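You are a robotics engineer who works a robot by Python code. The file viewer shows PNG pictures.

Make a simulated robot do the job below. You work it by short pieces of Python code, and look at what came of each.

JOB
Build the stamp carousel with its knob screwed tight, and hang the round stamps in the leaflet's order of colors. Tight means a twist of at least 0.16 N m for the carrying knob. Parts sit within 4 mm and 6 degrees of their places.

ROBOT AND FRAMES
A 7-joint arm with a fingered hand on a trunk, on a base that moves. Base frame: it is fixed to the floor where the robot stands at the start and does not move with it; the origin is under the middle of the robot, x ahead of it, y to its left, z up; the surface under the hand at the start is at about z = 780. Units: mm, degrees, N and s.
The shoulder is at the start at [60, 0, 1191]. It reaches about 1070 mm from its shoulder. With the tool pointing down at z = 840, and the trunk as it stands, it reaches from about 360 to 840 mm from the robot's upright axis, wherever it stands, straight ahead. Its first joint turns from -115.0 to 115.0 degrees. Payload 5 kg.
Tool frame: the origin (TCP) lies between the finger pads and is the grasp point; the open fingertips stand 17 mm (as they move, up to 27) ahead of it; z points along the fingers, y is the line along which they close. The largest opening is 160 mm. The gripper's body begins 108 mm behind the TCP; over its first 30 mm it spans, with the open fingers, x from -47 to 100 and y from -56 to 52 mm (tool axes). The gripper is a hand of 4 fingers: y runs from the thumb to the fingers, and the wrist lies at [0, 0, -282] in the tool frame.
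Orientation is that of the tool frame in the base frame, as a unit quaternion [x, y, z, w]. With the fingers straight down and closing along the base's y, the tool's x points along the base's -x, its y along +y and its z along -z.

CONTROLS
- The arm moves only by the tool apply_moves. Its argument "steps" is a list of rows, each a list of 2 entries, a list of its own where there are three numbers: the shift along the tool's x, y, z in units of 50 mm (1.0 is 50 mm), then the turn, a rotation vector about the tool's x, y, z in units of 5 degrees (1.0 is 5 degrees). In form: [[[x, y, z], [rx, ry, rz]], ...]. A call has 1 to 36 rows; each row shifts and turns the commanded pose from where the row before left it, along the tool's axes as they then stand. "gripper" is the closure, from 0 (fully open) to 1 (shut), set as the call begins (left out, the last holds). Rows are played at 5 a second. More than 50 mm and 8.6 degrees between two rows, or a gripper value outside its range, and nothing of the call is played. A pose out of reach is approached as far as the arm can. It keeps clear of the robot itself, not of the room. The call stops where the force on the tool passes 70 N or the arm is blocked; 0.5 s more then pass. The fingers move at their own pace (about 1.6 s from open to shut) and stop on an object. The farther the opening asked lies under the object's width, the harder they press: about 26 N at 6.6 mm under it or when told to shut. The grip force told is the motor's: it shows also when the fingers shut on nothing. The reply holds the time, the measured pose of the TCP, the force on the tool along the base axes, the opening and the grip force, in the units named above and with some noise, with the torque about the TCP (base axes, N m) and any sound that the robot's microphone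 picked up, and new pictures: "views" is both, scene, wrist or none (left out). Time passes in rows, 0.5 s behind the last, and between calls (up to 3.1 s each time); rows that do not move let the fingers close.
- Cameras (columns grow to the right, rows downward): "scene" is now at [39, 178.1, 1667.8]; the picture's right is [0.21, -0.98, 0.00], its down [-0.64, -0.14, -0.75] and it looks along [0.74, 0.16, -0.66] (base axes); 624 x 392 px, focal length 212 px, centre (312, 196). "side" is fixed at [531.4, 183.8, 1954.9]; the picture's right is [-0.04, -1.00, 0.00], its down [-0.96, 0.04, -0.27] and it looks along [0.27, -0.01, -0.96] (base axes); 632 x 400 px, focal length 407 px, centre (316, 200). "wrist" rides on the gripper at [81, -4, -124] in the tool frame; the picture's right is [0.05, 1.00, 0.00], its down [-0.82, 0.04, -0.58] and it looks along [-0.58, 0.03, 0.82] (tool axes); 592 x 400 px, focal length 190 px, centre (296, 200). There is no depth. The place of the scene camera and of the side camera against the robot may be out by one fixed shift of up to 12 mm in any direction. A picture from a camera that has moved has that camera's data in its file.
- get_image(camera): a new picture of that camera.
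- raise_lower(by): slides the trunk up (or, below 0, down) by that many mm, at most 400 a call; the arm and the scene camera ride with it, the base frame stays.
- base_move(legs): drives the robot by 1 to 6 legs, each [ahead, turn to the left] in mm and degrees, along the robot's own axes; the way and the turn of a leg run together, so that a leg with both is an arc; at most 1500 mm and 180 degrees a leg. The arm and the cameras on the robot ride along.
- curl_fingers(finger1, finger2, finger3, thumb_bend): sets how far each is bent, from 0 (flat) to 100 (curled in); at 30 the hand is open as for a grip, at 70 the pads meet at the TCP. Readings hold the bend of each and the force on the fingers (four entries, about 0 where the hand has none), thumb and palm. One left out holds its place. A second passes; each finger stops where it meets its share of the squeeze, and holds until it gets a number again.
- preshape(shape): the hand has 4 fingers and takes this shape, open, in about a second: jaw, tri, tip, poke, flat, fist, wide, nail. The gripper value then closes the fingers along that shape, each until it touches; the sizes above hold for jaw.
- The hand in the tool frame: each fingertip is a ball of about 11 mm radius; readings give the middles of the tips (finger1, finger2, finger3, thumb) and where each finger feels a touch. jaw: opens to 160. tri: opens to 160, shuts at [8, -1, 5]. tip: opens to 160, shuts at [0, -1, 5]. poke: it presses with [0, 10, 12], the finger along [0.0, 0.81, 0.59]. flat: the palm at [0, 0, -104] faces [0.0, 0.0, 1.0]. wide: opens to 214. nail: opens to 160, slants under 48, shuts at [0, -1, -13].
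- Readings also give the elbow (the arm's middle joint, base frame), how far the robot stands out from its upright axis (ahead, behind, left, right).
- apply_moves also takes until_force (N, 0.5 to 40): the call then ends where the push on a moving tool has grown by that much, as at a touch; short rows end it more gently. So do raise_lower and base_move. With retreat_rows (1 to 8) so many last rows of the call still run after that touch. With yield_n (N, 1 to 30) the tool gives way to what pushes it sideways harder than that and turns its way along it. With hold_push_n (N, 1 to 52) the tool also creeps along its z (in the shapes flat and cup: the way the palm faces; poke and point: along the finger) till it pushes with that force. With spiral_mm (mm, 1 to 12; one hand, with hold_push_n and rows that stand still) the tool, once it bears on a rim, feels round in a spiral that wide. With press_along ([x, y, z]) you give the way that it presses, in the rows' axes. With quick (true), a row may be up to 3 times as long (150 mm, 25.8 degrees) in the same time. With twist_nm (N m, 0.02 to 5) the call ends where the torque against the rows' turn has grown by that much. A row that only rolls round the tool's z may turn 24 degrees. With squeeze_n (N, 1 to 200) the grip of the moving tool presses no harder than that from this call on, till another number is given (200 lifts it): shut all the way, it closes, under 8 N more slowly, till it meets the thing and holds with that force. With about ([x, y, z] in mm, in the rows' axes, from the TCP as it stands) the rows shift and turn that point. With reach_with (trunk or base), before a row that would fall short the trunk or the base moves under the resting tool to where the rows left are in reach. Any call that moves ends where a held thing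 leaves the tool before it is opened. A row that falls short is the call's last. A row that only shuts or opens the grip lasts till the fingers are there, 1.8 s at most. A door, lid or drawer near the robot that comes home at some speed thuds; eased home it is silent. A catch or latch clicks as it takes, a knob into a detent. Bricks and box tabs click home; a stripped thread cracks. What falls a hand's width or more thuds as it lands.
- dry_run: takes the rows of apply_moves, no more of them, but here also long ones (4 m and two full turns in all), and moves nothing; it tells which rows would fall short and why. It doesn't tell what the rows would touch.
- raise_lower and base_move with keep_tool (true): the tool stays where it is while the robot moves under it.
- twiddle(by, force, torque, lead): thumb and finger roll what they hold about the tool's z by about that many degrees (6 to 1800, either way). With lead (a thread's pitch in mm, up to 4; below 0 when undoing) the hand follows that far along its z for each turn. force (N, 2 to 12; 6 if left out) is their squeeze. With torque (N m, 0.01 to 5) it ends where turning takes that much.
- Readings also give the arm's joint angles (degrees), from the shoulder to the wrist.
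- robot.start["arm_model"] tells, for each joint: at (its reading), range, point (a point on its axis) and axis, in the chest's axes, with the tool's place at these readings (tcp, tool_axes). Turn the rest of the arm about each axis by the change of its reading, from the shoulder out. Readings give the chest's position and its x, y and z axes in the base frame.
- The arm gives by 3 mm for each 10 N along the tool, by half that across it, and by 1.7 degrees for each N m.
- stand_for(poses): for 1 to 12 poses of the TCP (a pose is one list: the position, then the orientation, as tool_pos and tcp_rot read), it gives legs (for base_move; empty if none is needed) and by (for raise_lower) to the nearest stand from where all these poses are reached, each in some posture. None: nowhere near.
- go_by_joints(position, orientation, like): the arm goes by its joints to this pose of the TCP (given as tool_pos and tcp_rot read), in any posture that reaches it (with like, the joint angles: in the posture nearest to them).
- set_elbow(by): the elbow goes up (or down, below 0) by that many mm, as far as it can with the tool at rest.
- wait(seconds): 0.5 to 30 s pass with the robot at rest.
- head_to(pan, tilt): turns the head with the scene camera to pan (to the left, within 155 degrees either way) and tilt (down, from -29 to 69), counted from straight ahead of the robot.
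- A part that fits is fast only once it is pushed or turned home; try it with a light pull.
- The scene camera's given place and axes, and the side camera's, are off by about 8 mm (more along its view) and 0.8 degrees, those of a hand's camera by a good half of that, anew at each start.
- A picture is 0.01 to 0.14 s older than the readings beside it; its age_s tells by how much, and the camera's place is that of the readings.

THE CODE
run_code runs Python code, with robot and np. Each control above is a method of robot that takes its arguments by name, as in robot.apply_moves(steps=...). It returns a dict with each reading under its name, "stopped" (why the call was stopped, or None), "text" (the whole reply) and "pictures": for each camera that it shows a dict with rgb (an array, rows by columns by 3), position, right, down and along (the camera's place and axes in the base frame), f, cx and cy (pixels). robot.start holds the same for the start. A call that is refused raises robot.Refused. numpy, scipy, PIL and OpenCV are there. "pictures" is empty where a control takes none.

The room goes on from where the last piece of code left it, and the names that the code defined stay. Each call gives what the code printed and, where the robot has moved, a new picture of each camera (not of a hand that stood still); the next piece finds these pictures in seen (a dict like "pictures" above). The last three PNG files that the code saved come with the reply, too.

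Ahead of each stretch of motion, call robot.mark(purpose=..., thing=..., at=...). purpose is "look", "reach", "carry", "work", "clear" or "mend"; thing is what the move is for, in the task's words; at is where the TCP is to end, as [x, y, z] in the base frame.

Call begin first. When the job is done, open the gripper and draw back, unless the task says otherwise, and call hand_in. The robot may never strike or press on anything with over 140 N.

Request:
begin()

```text
The code runs in /workdir/runs/start0.
time_s: 0.0
tool_pos: [557.9, 16.4, 1097.4]
tcp_rot: [0.0, 1.0, 0.0, 0.0]
ft_force: [-0.8, -0.3, 0.6]
torque: [-0.02, -0.02, 0.0]
gripper_width: 160.1
gripper_force: 0.1
shape: jaw
bend: [30.0, 30.0, 30.0, 30.0]
finger forces: [0.0, 0.1, 0.0, 0.1, 0.1, 0.0]
fingertips: [[29.8, 90.0, 6.7], [0.2, 89.7, 6.4], [-29.4, 90.0, 6.2], [0.0, -91.5, 4.2]]
joint angles: [3.6, 15.7, 6.2, 106.2, -20.7, 68.3, -105.3]
elbow: [205.0, -4.6, 1553.8]
trunk travel left (down, up): [-800.0, 190.0]
robot x, y, heading: [-0.8, 1.2, -0.0]
stands out: [613.0, 302.0, 345.0, 345.0]
chest position: [-0.1, -0.2, 1190.3]
chest axes: [[1.0, 0.0, 0.0], [0.0, 1.0, -0.0001], [0.0, 0.0001, 1.0]]
head pan, tilt: [12.3, 41.0]
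at 0 s; pictures: scene, wrist, side
```

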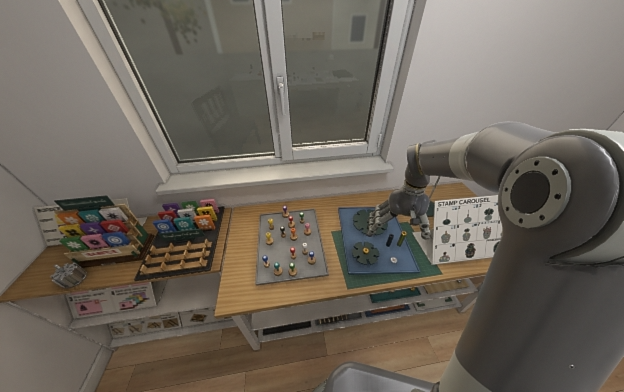

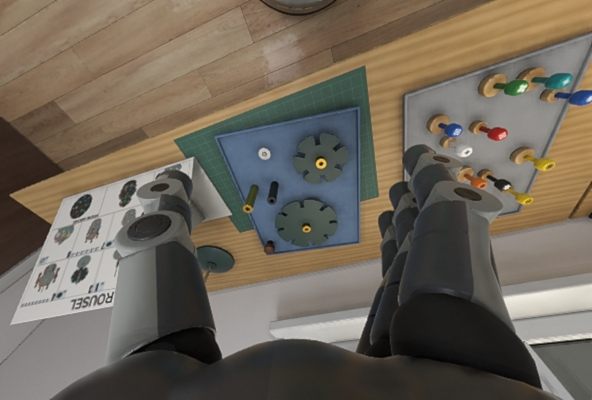

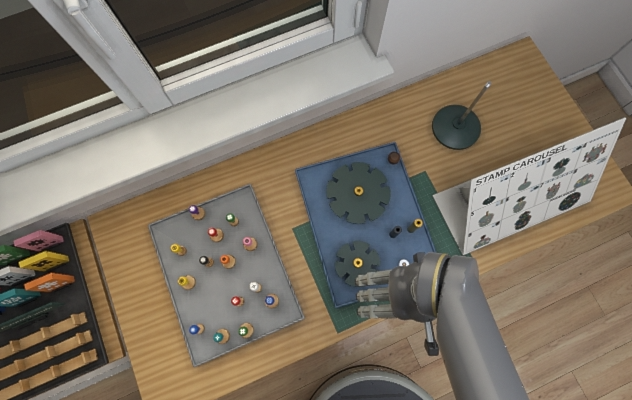

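```python
from PIL import Image
import cv2, json
print(robot.start.keys())
print(robot.start['arm_model'])
P=robot.start['pictures']
for k,v in P.items():
    print(k,{a:b for a,b in v.items() if a!='rgb'})
def up(rgb,box,s,name):
    im=Image.fromarray(rgb.astype(np.uint8)).crop(box)
    im=im.resize((int(im.width*s),int(im.height*s)),Image.LANCZOS)
    im.save(name)
up(P['side']['rgb'],(420,100,632,270),6,'a.png')
up(P['scene']['rgb'],(410,180,520,280),10,'b.png')
up(P['wrist']['rgb'],(0,140,240,340),5,'c.png')
```

```text
dict_keys(['stopped', 'text', 'time_s', 'tool_pos', 'tcp_rot', 'ft_force', 'torque', 'gripper_width', 'gripper_force', 'shape', 'bend', 'finger forces', 'fingertips', 'joint angles', 'elbow', 'trunk travel left (down, up)', 'robot x, y, heading', 'stands out', 'chest position', 'chest axes', 'head pan, tilt', 'pictures', 'arm_model'])
{'at': [3.57, 15.74, 6.17, 106.2, -20.7, 68.28, -105.32], 'range': [[-112.0, 112.0], [-18.0, 155.0], [-147.0, 147.0], [2.0, 147.0], [-164.0, 164.0], [-164.0, 164.0], [-172.0, 172.0]], 'point': [[59.9, -0.1, -99.9], [59.9, -0.1, 0.1], [91.4, -2.0, 111.8], [202.7, -4.8, 361.8], [330.3, 1.5, 329.0], [557.0, 15.0, 188.0], [557.0, 15.0, 118.0]], 'axis': [[0.0, 0.0001, -1.0], [0.0623, 0.9981, 0.0001], [0.2707, -0.017, 0.9625], [-0.0413, 0.9987, 0.0292], [0.848, 0.0505, -0.5275], [0.229, 0.8352, -0.5], [0.0002, 0.0001, -1.0]], 'slides': [False, False, False, False, False, False, False], 'tcp': [557.0, 15.0, -93.7], 'tool_axes': [[-1.0, 0.0, -0.0002], [0.0, 1.0, 0.0001], [0.0002, 0.0001, -1.0]]}
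scene {'position': array([  39. ,  178.1, 1667.8]), 'right': array([ 2.125e-01, -9.772e-01,  1.000e-04]), 'down': array([-0.6414, -0.1395, -0.7544]), 'along': array([ 0.7372,  0.1602, -0.6564]), 'f': 212.2, 'cx': 312.0, 'cy': 196.0, 'age_s': 0.022}
wrist {'position': array([ 476.2,   10. , 1220.8]), 'right': array([-0.0523,  0.9987,  0.0016]), 'down': array([0.8159, 0.0419, 0.5767]), 'along': array([ 0.5758,  0.0314, -0.817 ]), 'f': 190.2, 'cx': 296.0, 'cy': 200.0, 'age_s': 0.027}
side {'position': array([ 531.4,  183.8, 1954.9]), 'right': array([-0.0366, -0.9993,  0.    ]), 'down': array([-0.9617,  0.0353, -0.2718]), 'along': array([ 0.2716, -0.01  , -0.9624]), 'f': 407.1, 'cx': 316.0, 'cy': 200.0, 'age_s': 0.1}
at 0 s; pictures: a.png, b.png, c.png
```

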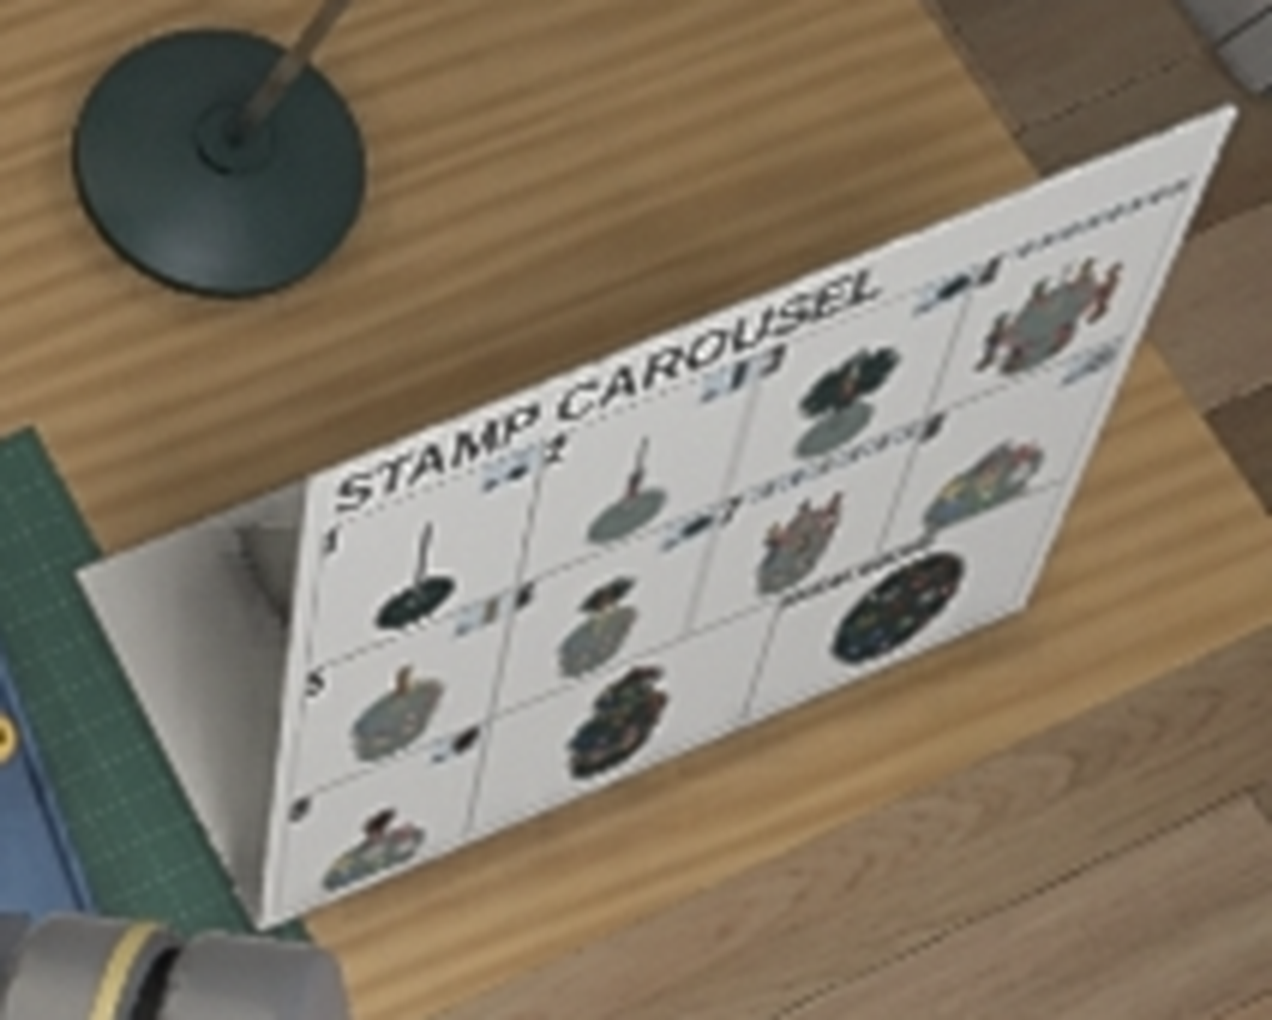

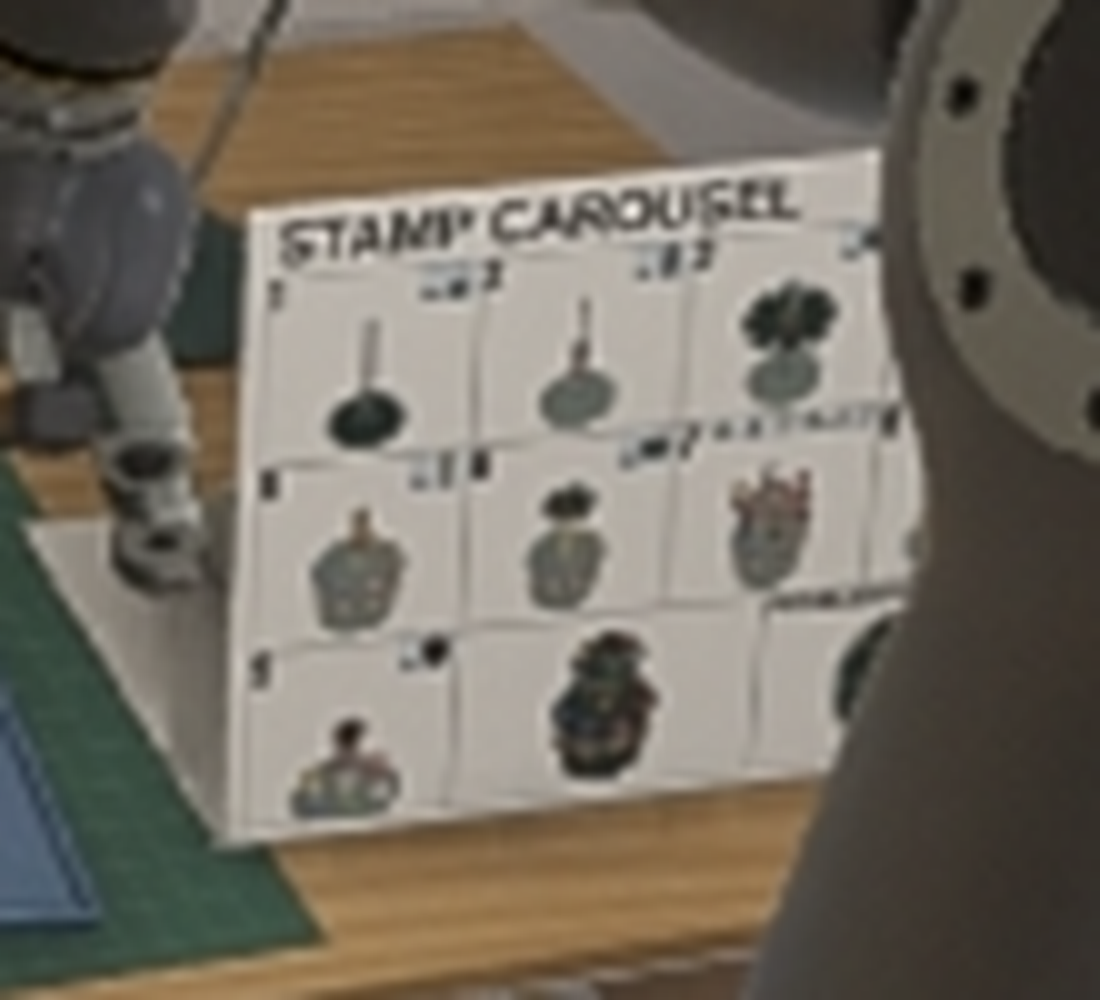

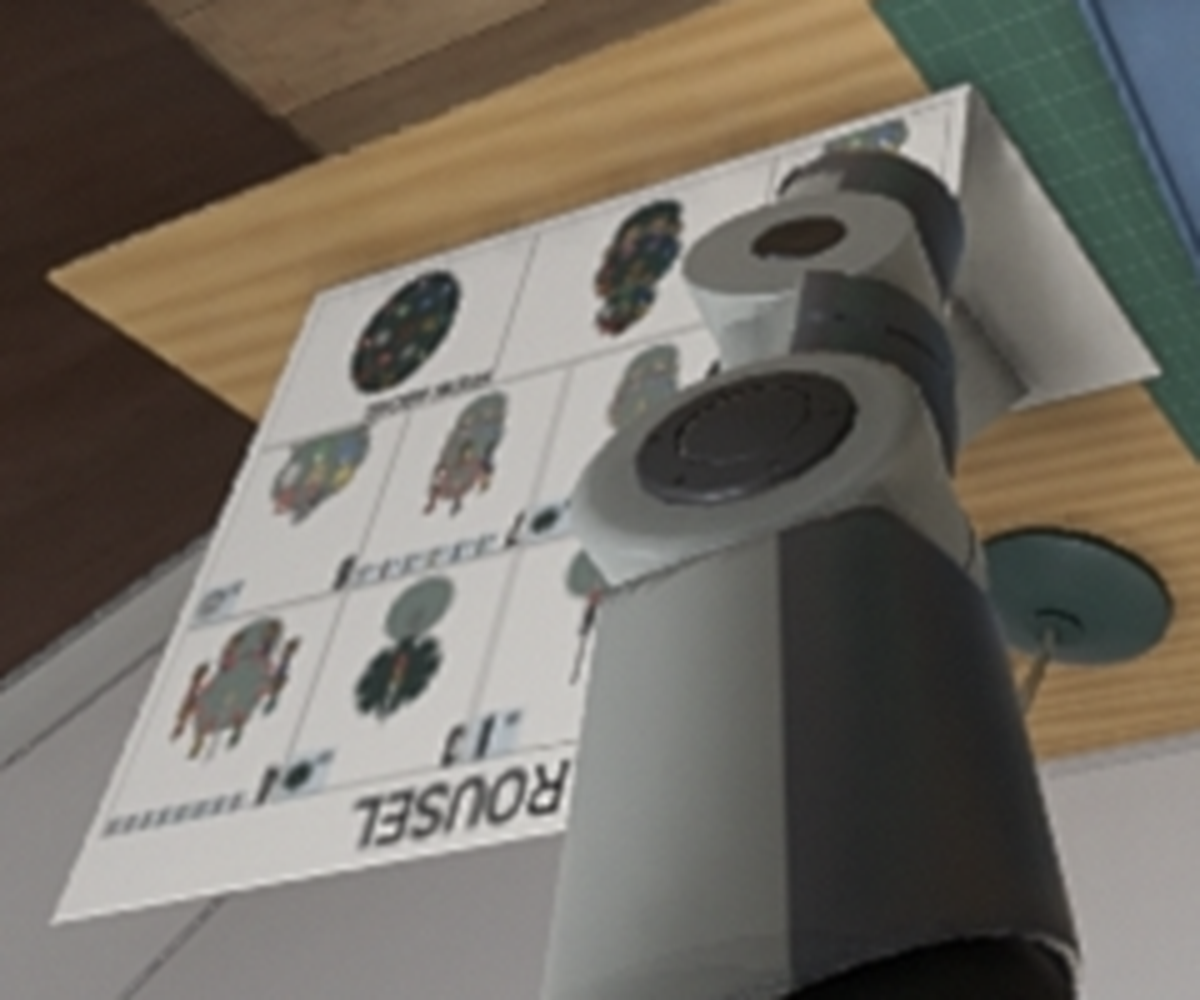

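```python
up(P['side']['rgb'],(285,130,455,320),6,'a.png')
up(P['side']['rgb'],(140,175,315,375),6,'b.png')
up(P['wrist']['rgb'],(190,30,592,290),3.6,'c.png')
def ray(c,u,v):
    d=c['along']+c['right']*(u-c['cx'])/c['f']+c['down']*(v-c['cy'])/c['f']
    return np.array(c['position'],float),d/np.linalg.norm(d)
def atz(c,u,v,z):
    o,d=ray(c,u,v); return o+d*(z-o[2])/d[2]
def proj(c,p):
    q=np.array(p,float)-c['position']; z=q@c['along']
    return np.stack([c['cx']+c['f']*(q@c['right'])/z, c['cy']+c['f']*(q@c['down'])/z],-1)
def tri(obs):
    A=np.zeros((3,3));b=np.zeros(3)
    for c,u,v in obs:
        o,d=ray(c,u,v);M=np.eye(3)-np.outer(d,d);A+=M;b+=M@o
    p=np.linalg.solve(A,b)
    return p,[np.round(proj(c,p)-[u,v],1) for c,u,v in obs]
S=P['side']
for n,(u,v) in dict(base=(457,126),big=(358,191),small=(358,262),knob=(394,158),dark=(395,231),yel=(416,225),washer=(404,264),lf_bl=(463,255),lf_br=(591,201),tabA=(529,37),tabB=(631,204),tabC=(88,220),st1=(196,329),st2=(195,211)).items():
    print(n,np.round(atz(S,u,v,780)))
print(tri([(S,420+305/6,100+478/6),(P['scene'],435,201)]))
print(tri([(S,420+1237/6,100+106/6),(P['wrist'],11,324)]))
print(tri([(S,420+1025/6,100+607/6),(P['wrist'],63.5,198.5)]))
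print(tri([(S,420+262/6,100+930/6),(P['wrist'],193.7,157.2),(P['scene'],432.2,264.5)]))
```

```text
base [1090. -283.  780.]
big [887.  44. 780.]
small [673.  58. 780.]
knob [989. -74. 780.]
dark [760. -57. 780.]
yel [ 776. -120.  780.]
washer [663. -74. 780.]
lf_bl [ 682. -247.  780.]
lf_br [ 830. -652.  780.]
tabA [1409. -569.  780.]
tabB [ 816. -769.  780.]
tabC [826. 848. 780.]
st1 [506. 515. 780.]
st2 [842. 533. 780.]
(array([ 825.97035421, -198.79088039, 1039.45746358]), [array([1.9, 0.1]), array([-1.1, -0. ])])
(array([ 978.80974282, -604.45805422, 1032.7326228 ]), [array([-1.4, -0.7]), array([-2.4, -0.2])])
(array([ 837.88040386, -672.04062999,  749.43990062]), [array([-0.4, -0.3]), array([-0.6, -0.3])])
(array([ 684.1972293 , -251.22360907,  765.3013991 ]), [array([-1. ,  0.1]), array([-4.8,  1.9]), array([-2. ,  0.9])])
at 0 s; pictures: a.png, b.png, c.png
```

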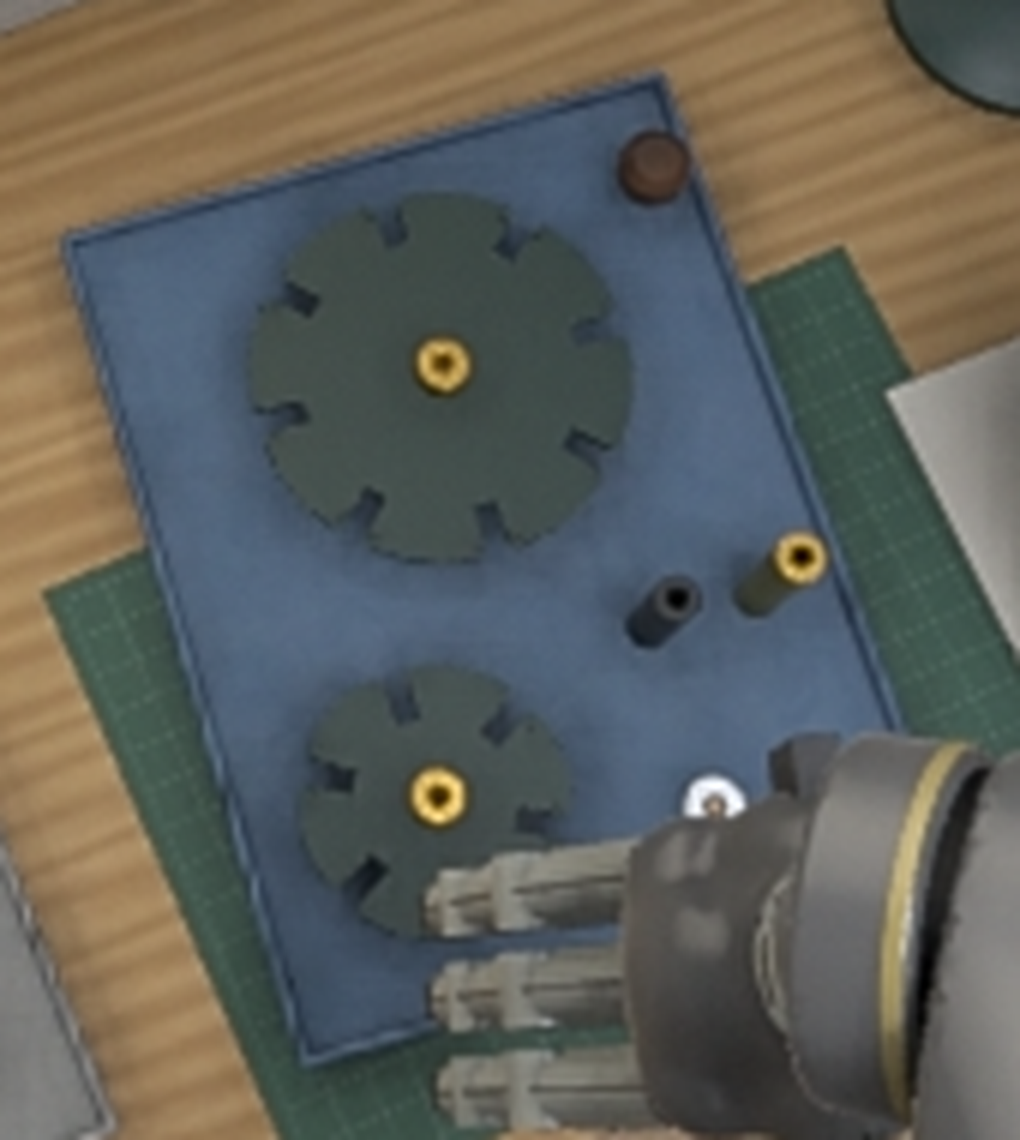

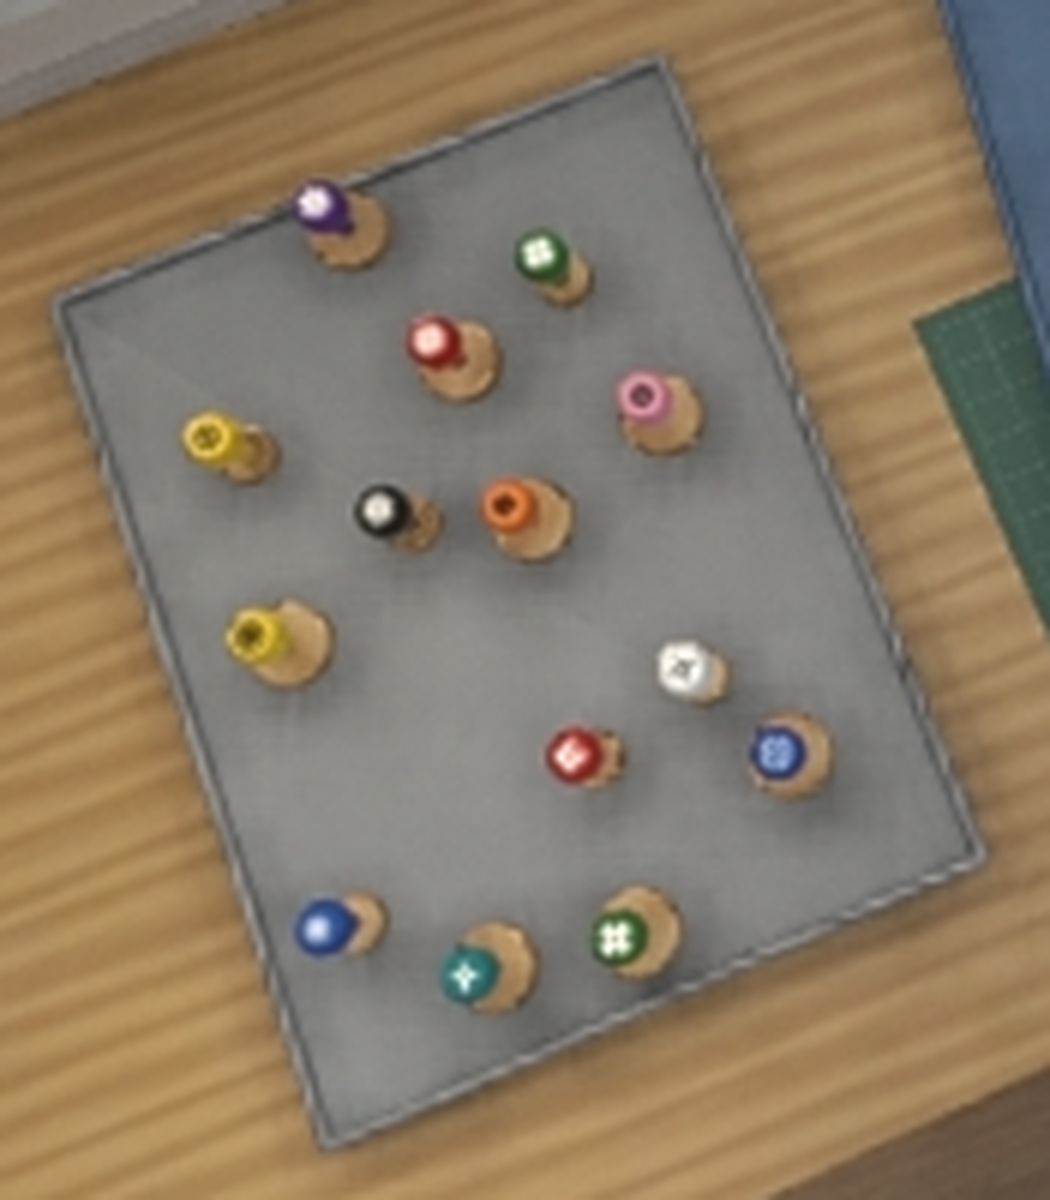

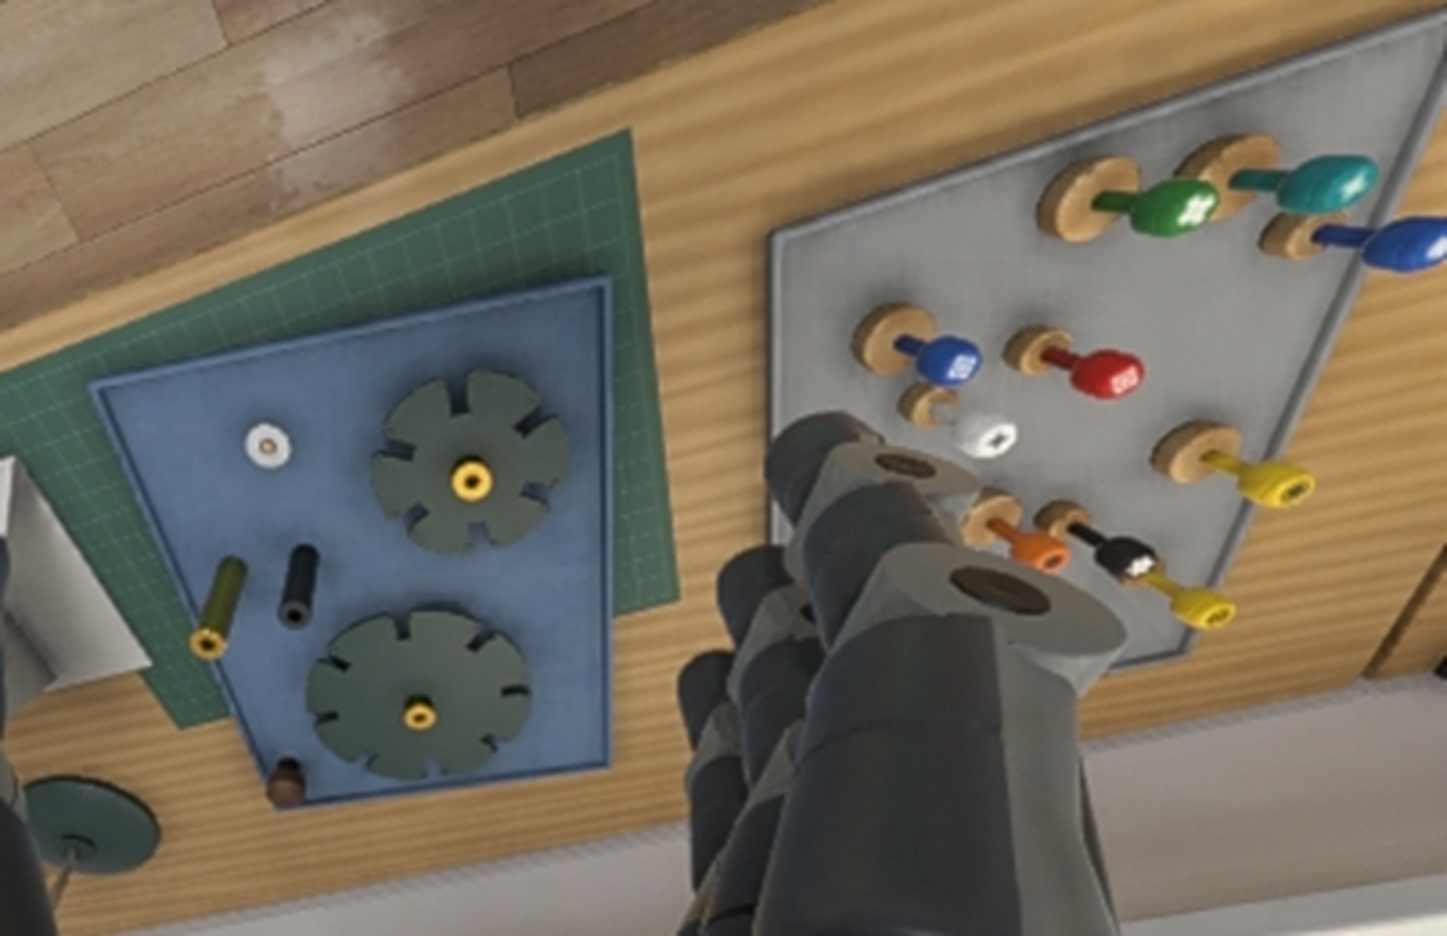

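```python
up(P['scene']['rgb'],(200,180,520,392),4.5,'a.png')
up(P['side']['rgb'],(120,230,632,400),3,'b.png')
up(P['side']['rgb'],(420,65,510,160),10,'c.png')
W=P['wrist'];C=P['scene']
def s6(x,y,x0,y0,s): return x0+x/s-0.5+0.5,y0+y/s
obs={
'small':[(S,285+438/6,130+796/6),(W,190+472/3.6,30+481/3.6)],
'big':[(S,285+443/6,130+364/6),(W,190+419/3.6,30+714/3.6)],
'dark':[(S,285+677/6,130+597/6),(W,190+294/3.6,30+614/3.6)],
'brass':[(S,285+800/6,130+557/6),(W,190+207/3.6,30+644/3.6)],
'washer':[(S,285+714/6,130+804/6),(W,190+267/3.6,30+445/3.6)],
'traycorner':[(S,285+305/6,130+1063/6),(W,190+611/3.6,30+277/3.6)],
'traycorner2':[(S,285+65/6,130+238/6),(W,190+611/3.6,30+768/3.6)],
'gtraycorner':[(S,140+983/6,175+857/6),(W,190+772/3.6,30+233/3.6)],
'green':[(S,140+615/6,175+938/6),(W,190+1196/3.6,30+209/3.6)],
'blue':[(S,140+775/6,175+751/6),(W,190+963/3.6,30+368/3.6)],
'red':[(S,140+570/6,175+755/6),(W,190+1126/3.6,30+379/3.6)],
'basehub':[(S,420+237/6,100+135/6),(W,190+76/3.6,30+850/3.6)],
}
for k,o in obs.items():
    p,e=tri(o);print(k,np.round(p),e)
```

```text
small [660.  70. 823.] [array([-2.5,  2.4]), array([-3.4,  2.6])]
big [876.  54. 806.] [array([-3. ,  1.4]), array([-3. ,  1.2])]
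dark [750. -43. 844.] [array([-3.1,  0.8]), array([-3.5,  0.8])]
brass [765. -99. 859.] [array([-2.8,  0.2]), array([-3.2,  0.3])]
washer [662. -68. 765.] [array([-3. ,  0.9]), array([-3.5,  0.9])]
traycorner [542. 133. 823.] [array([-0.9,  3.1]), array([-2.4,  4.4])]
traycorner2 [951. 238. 791.] [array([-2.7,  2.2]), array([-2.8,  1.6])]
gtraycorner [518. 218. 809.] [array([-0.4,  2.9]), array([-2.2,  4.3])]
green [492. 372. 870.] [array([-0.2,  2.5]), array([-3.1,  4.3])]
blue [566. 305. 870.] [array([-0.7,  2.8]), array([-3. ,  3.8])]
red [567. 394. 867.] [array([-0.6,  2.8]), array([-3.3,  3.7])]
basehub [1100. -281.  786.] [array([-2.8, -0.2]), array([-2.5,  0.1])]
at 0 s; pictures: a.png, b.png, c.png
```

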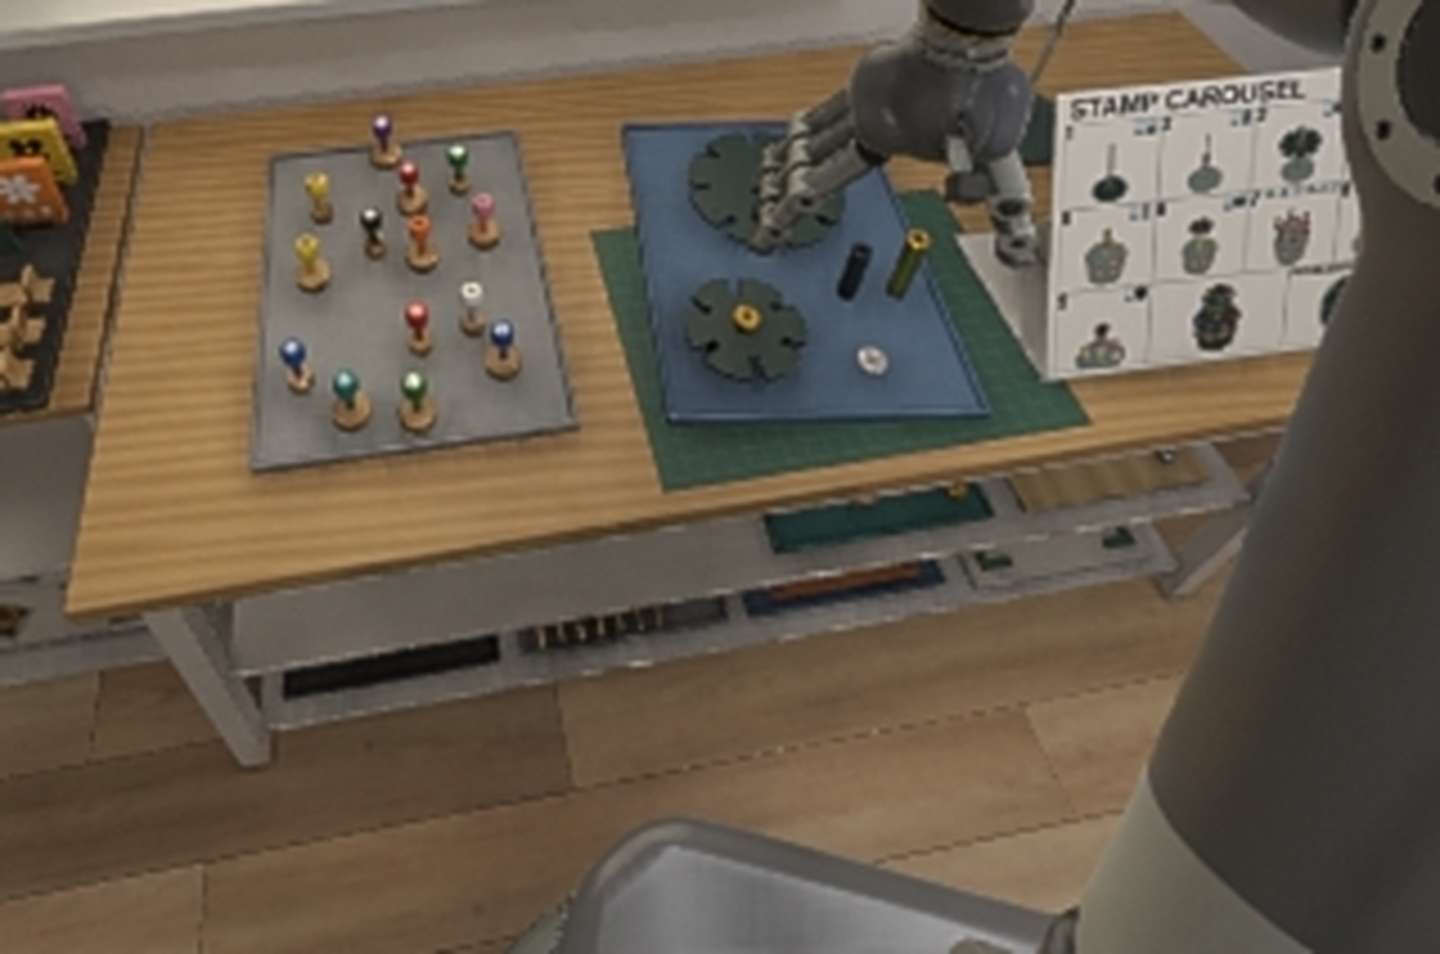

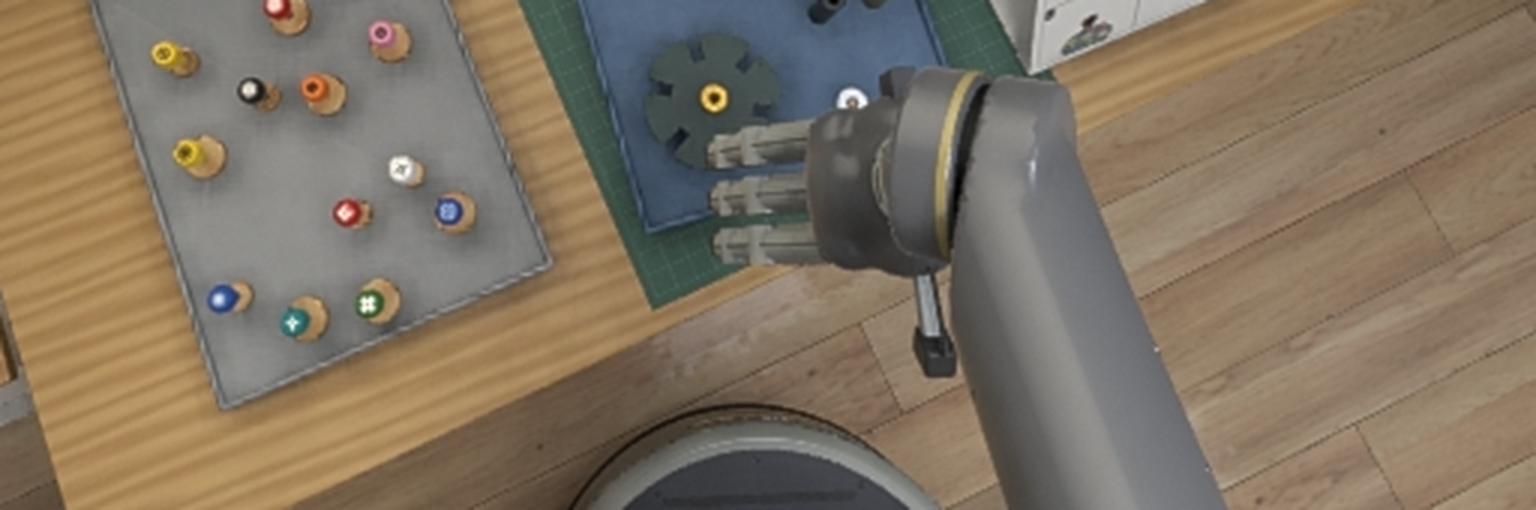

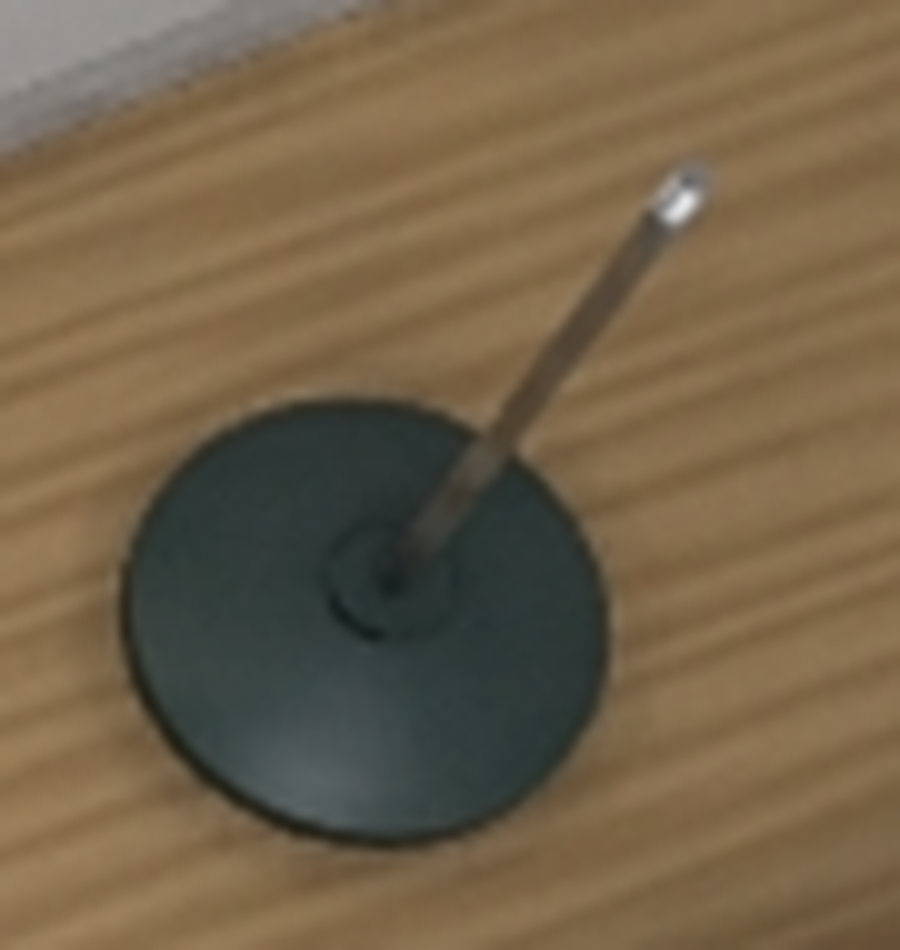

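```python
def sc(x,y): return 200+x/4.5,180+y/4.5
pts={'cornerFL':atz(C,*sc(68,608),775),'edgeR':atz(C,*sc(1280,420),775),'legL':atz(C,*sc(250,768),0),'legR':atz(C,*sc(1178,598),0),
'sideEdge1':atz(S,120+275/3,230+510/3,775),'sideEdge2':atz(S,120+1350/3,230+0/3,775),'sideEdge3':atz(S,631,204,775)}
for k,v in pts.items(): print(k,np.round(v))
e=pts['sideEdge3']-pts['sideEdge1'];print(np.degrees(np.arctan2(e[1],e[0])))
e=pts['edgeR']-pts['cornerFL'];print(np.degrees(np.arctan2(e[1],e[0])))
b=atz(S,459.5,122.7,800)
for z in (950,975,1000,1025): print(z,np.round(atz(S,489,82.5,z)),np.round(b))
ang=np.radians(22)
N=np.array([np.cos(ang),np.sin(ang),0]);T=np.array([-np.sin(ang),np.cos(ang),0])
for k,v in pts.items(): print(k,np.round([v@N,v@T]))
for z in (100,200,300,400,500): print(z,np.round(atz(C,*sc(700,660),z)@N),np.round(atz(C,*sc(700,593),z)@N))
```

```text
cornerFL [271. 615. 775.]
edgeR [ 687. -478.  775.]
legL [334. 618.   0.]
legR [ 870. -765.    0.]
sideEdge1 [325. 467. 775.]
sideEdge2 [ 745. -574.  775.]
sideEdge3 [ 817. -773.  775.]
-68.36895853498542
-69.13615932390792
950 [1138. -322.  950.] [1091. -284.  800.]
975 [1123. -309.  975.] [1091. -284.  800.]
1000 [1108. -297. 1000.] [1091. -284.  800.]
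1025 [1093. -284. 1025.] [1091. -284.  800.]
cornerFL [481. 469.]
edgeR [ 458. -701.]
legL [541. 448.]
legR [  520. -1035.]
sideEdge1 [477. 312.]
sideEdge2 [ 476. -811.]
sideEdge3 [  468. -1023.]
100 537.0 625.0
200 509.0 592.0
300 482.0 559.0
400 454.0 525.0
500 426.0 492.0
at 0 s; pictures: none, as the robot has not moved
```

```python
from scipy.spatial.transform import Rotation as Rot, Slerp
np.set_printoptions(suppress=True,linewidth=160,precision=3)
for i in range(5):
    r=robot.get_image(camera='wrist')
    print({k:v for k,v in r.items() if k in('time_s','tool_pos','tcp_rot','robot x, y, heading','ft_force')},r['pictures']['wrist']['position'],r['pictures']['wrist']['along'])
print(r.keys());print(r['text'])
```

```text
{} [ 476.2   10.  1220.8] [ 0.576  0.031 -0.817]
{} [ 476.2   10.  1220.8] [ 0.576  0.031 -0.817]
{} [ 476.2   10.  1220.8] [ 0.576  0.031 -0.817]
{} [ 476.2   10.  1220.8] [ 0.576  0.031 -0.817]
{} [ 476.2   10.  1220.8] [ 0.576  0.031 -0.817]
dict_keys(['stopped', 'text', 'taken', 'pictures'])
taken
at 0 s; pictures: none, as the robot has not moved
```

```python
ang=np.radians(21.3)
N=np.array([np.cos(ang),np.sin(ang),0]);T=np.array([-np.sin(ang),np.cos(ang),0]);Z=np.array([0,0,1.])
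def nt(p): return np.array([p@N,p@T,p[2]])
def xyz(n,t,z): return n*N+t*T+z*Z
AM=robot.start['arm_model']
def fk(q,chest_p,chest_ax):
    R=np.eye(3);t=np.zeros(3);pts=[]
    for i in range(7):
        a=np.array(AM['axis'][i]);a=a/np.linalg.norm(a);p=np.array(AM['point'][i])
        pts.append(R@p+t)
        Ri=Rot.from_rotvec(a*np.radians(q[i]-AM['at'][i])).as_matrix()
        t=R@(p-Ri@p)+t;R=R@Ri
    Cx=np.array(chest_ax).T
    return Cx@(R@np.array(AM['tcp'])+t)+chest_p, Cx@R@np.array(AM['tool_axes']).T, [Cx@p+chest_p for p in pts]
LAST=robot.start
def show(r,keys=('time_s','tool_pos','tcp_rot','ft_force','torque','gripper_width','gripper_force','joint angles')):
    print('stopped:',r['stopped'],'|',' '.join(f"{k}={r.get(k)}" for k in keys))
    known=set(robot.start.keys())
    extra={k:v for k,v in r.items() if k not in known}
    if extra: print('   extra',extra)
robot.mark(purpose='reach',thing='stand at the table for the carousel parts',at=[734,33,1097])
r=robot.base_move(legs=[[0,-34],[244,0],[0,50]])
LAST=r
print(r['text'])
```

```text
time_s: 5.7
tool_pos: [737.9, 4.2, 1096.0]
tcp_rot: [-0.116, 0.993, 0.001, 0.0]
ft_force: [0.6, -0.2, 0.5]
torque: [-0.01, 0.03, 0.01]
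gripper_width: 160.1
gripper_force: 0.0
shape: jaw
bend: [30.0, 30.0, 30.0, 30.0]
finger forces: [0.1, 0.1, 0.0, 0.0, 0.0, 0.0]
fingertips: [[30.3, 90.2, 6.2], [0.8, 90.2, 6.0], [-30.4, 90.1, 6.2], [0.0, -91.5, 4.2]]
joint angles: [3.6, 15.8, 6.2, 106.2, -20.7, 68.2, -105.3]
elbow: [396.5, -98.2, 1553.4]
trunk travel left (down, up): [-800.0, 190.0]
robot x, y, heading: [199.0, -140.4, 13.4]
stands out: [613.0, 302.0, 345.0, 345.0]
chest position: [200.5, -138.6, 1191.1]
chest axes: [[0.9729, 0.2312, -0.0001], [-0.2312, 0.9729, 0.0002], [0.0002, -0.0001, 1.0]]
head pan, tilt: [12.3, 41.0]
at 6 s; pictures: scene, wrist, side
```

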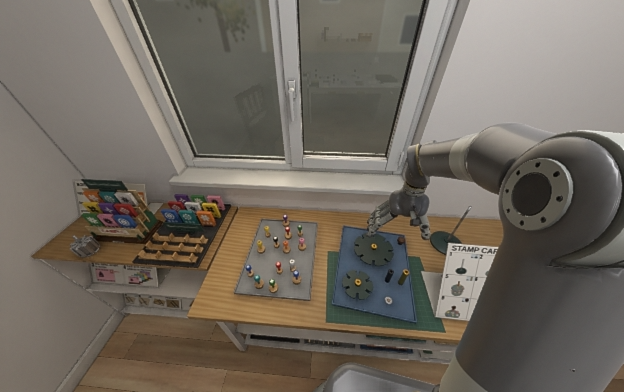

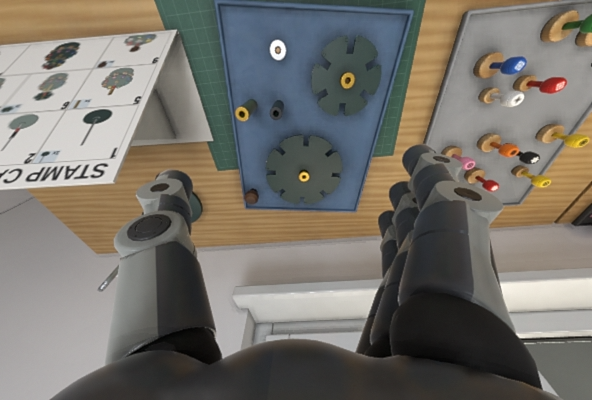

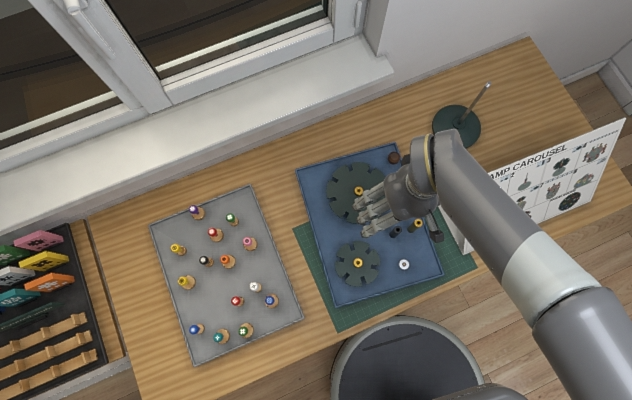

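```python
LOG={}
def snap(name,cam='wrist',n=6):
    ims=[];
    for i in range(n):
        c=robot.get_image(camera=cam)['pictures'][cam];ims.append(c['rgb'].astype(np.float32))
    c=dict(c);c['rgb']=np.mean(ims,0);c['sd']=float(np.std(ims,0).mean());c['read']={k:v for k,v in LAST.items() if k not in('pictures','text')}
    LOG[name]=c;return c
LOG['w0']=dict(P['wrist']);LOG['s0']=dict(P['side']);LOG['c0']=dict(P['scene'])
w=snap('w1');s=snap('s1','side',12);c=snap('c1','scene')
print(w['sd'],s['sd'],c['sd'])
print({a:b for a,b in w.items() if a not in('rgb','read')})
print({a:b for a,b in seen['wrist'].items() if a not in('rgb','read')})
print(fk(LAST['joint angles'],np.array(LAST['chest position']),LAST['chest axes'])[:2])
up(w['rgb'],(0,0,300,300),4.5,'a.png')
up(w['rgb'],(200,0,420,220),6,'b.png')
up(c['rgb'],(320,190,510,340),7,'c.png')
```

```text
4.557069301605225 0.7568152546882629 0.6636316180229187
{'position': array([ 659.1,  -18.3, 1220.1]), 'right': array([-0.281,  0.96 , -0.001]), 'down': array([0.783, 0.23 , 0.578]), 'along': array([ 0.555,  0.162, -0.816]), 'f': 190.2, 'cx': 296.0, 'cy': 200.0, 'age_s': 0.018, 'sd': 4.557069301605225}
{'position': array([ 659.1,  -18.3, 1220.1]), 'right': array([-0.281,  0.96 , -0.001]), 'down': array([0.783, 0.23 , 0.578]), 'along': array([ 0.555,  0.162, -0.816]), 'f': 190.2, 'cx': 296.0, 'cy': 200.0, 'age_s': 0.018}
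(array([ 739.162,    4.757, 1096.835]), array([[-0.973, -0.232,  0.   ],
       [-0.232,  0.973,  0.   ],
       [-0.   ,  0.   , -1.   ]]))
at 6 s; pictures: a.png, b.png, c.png
```

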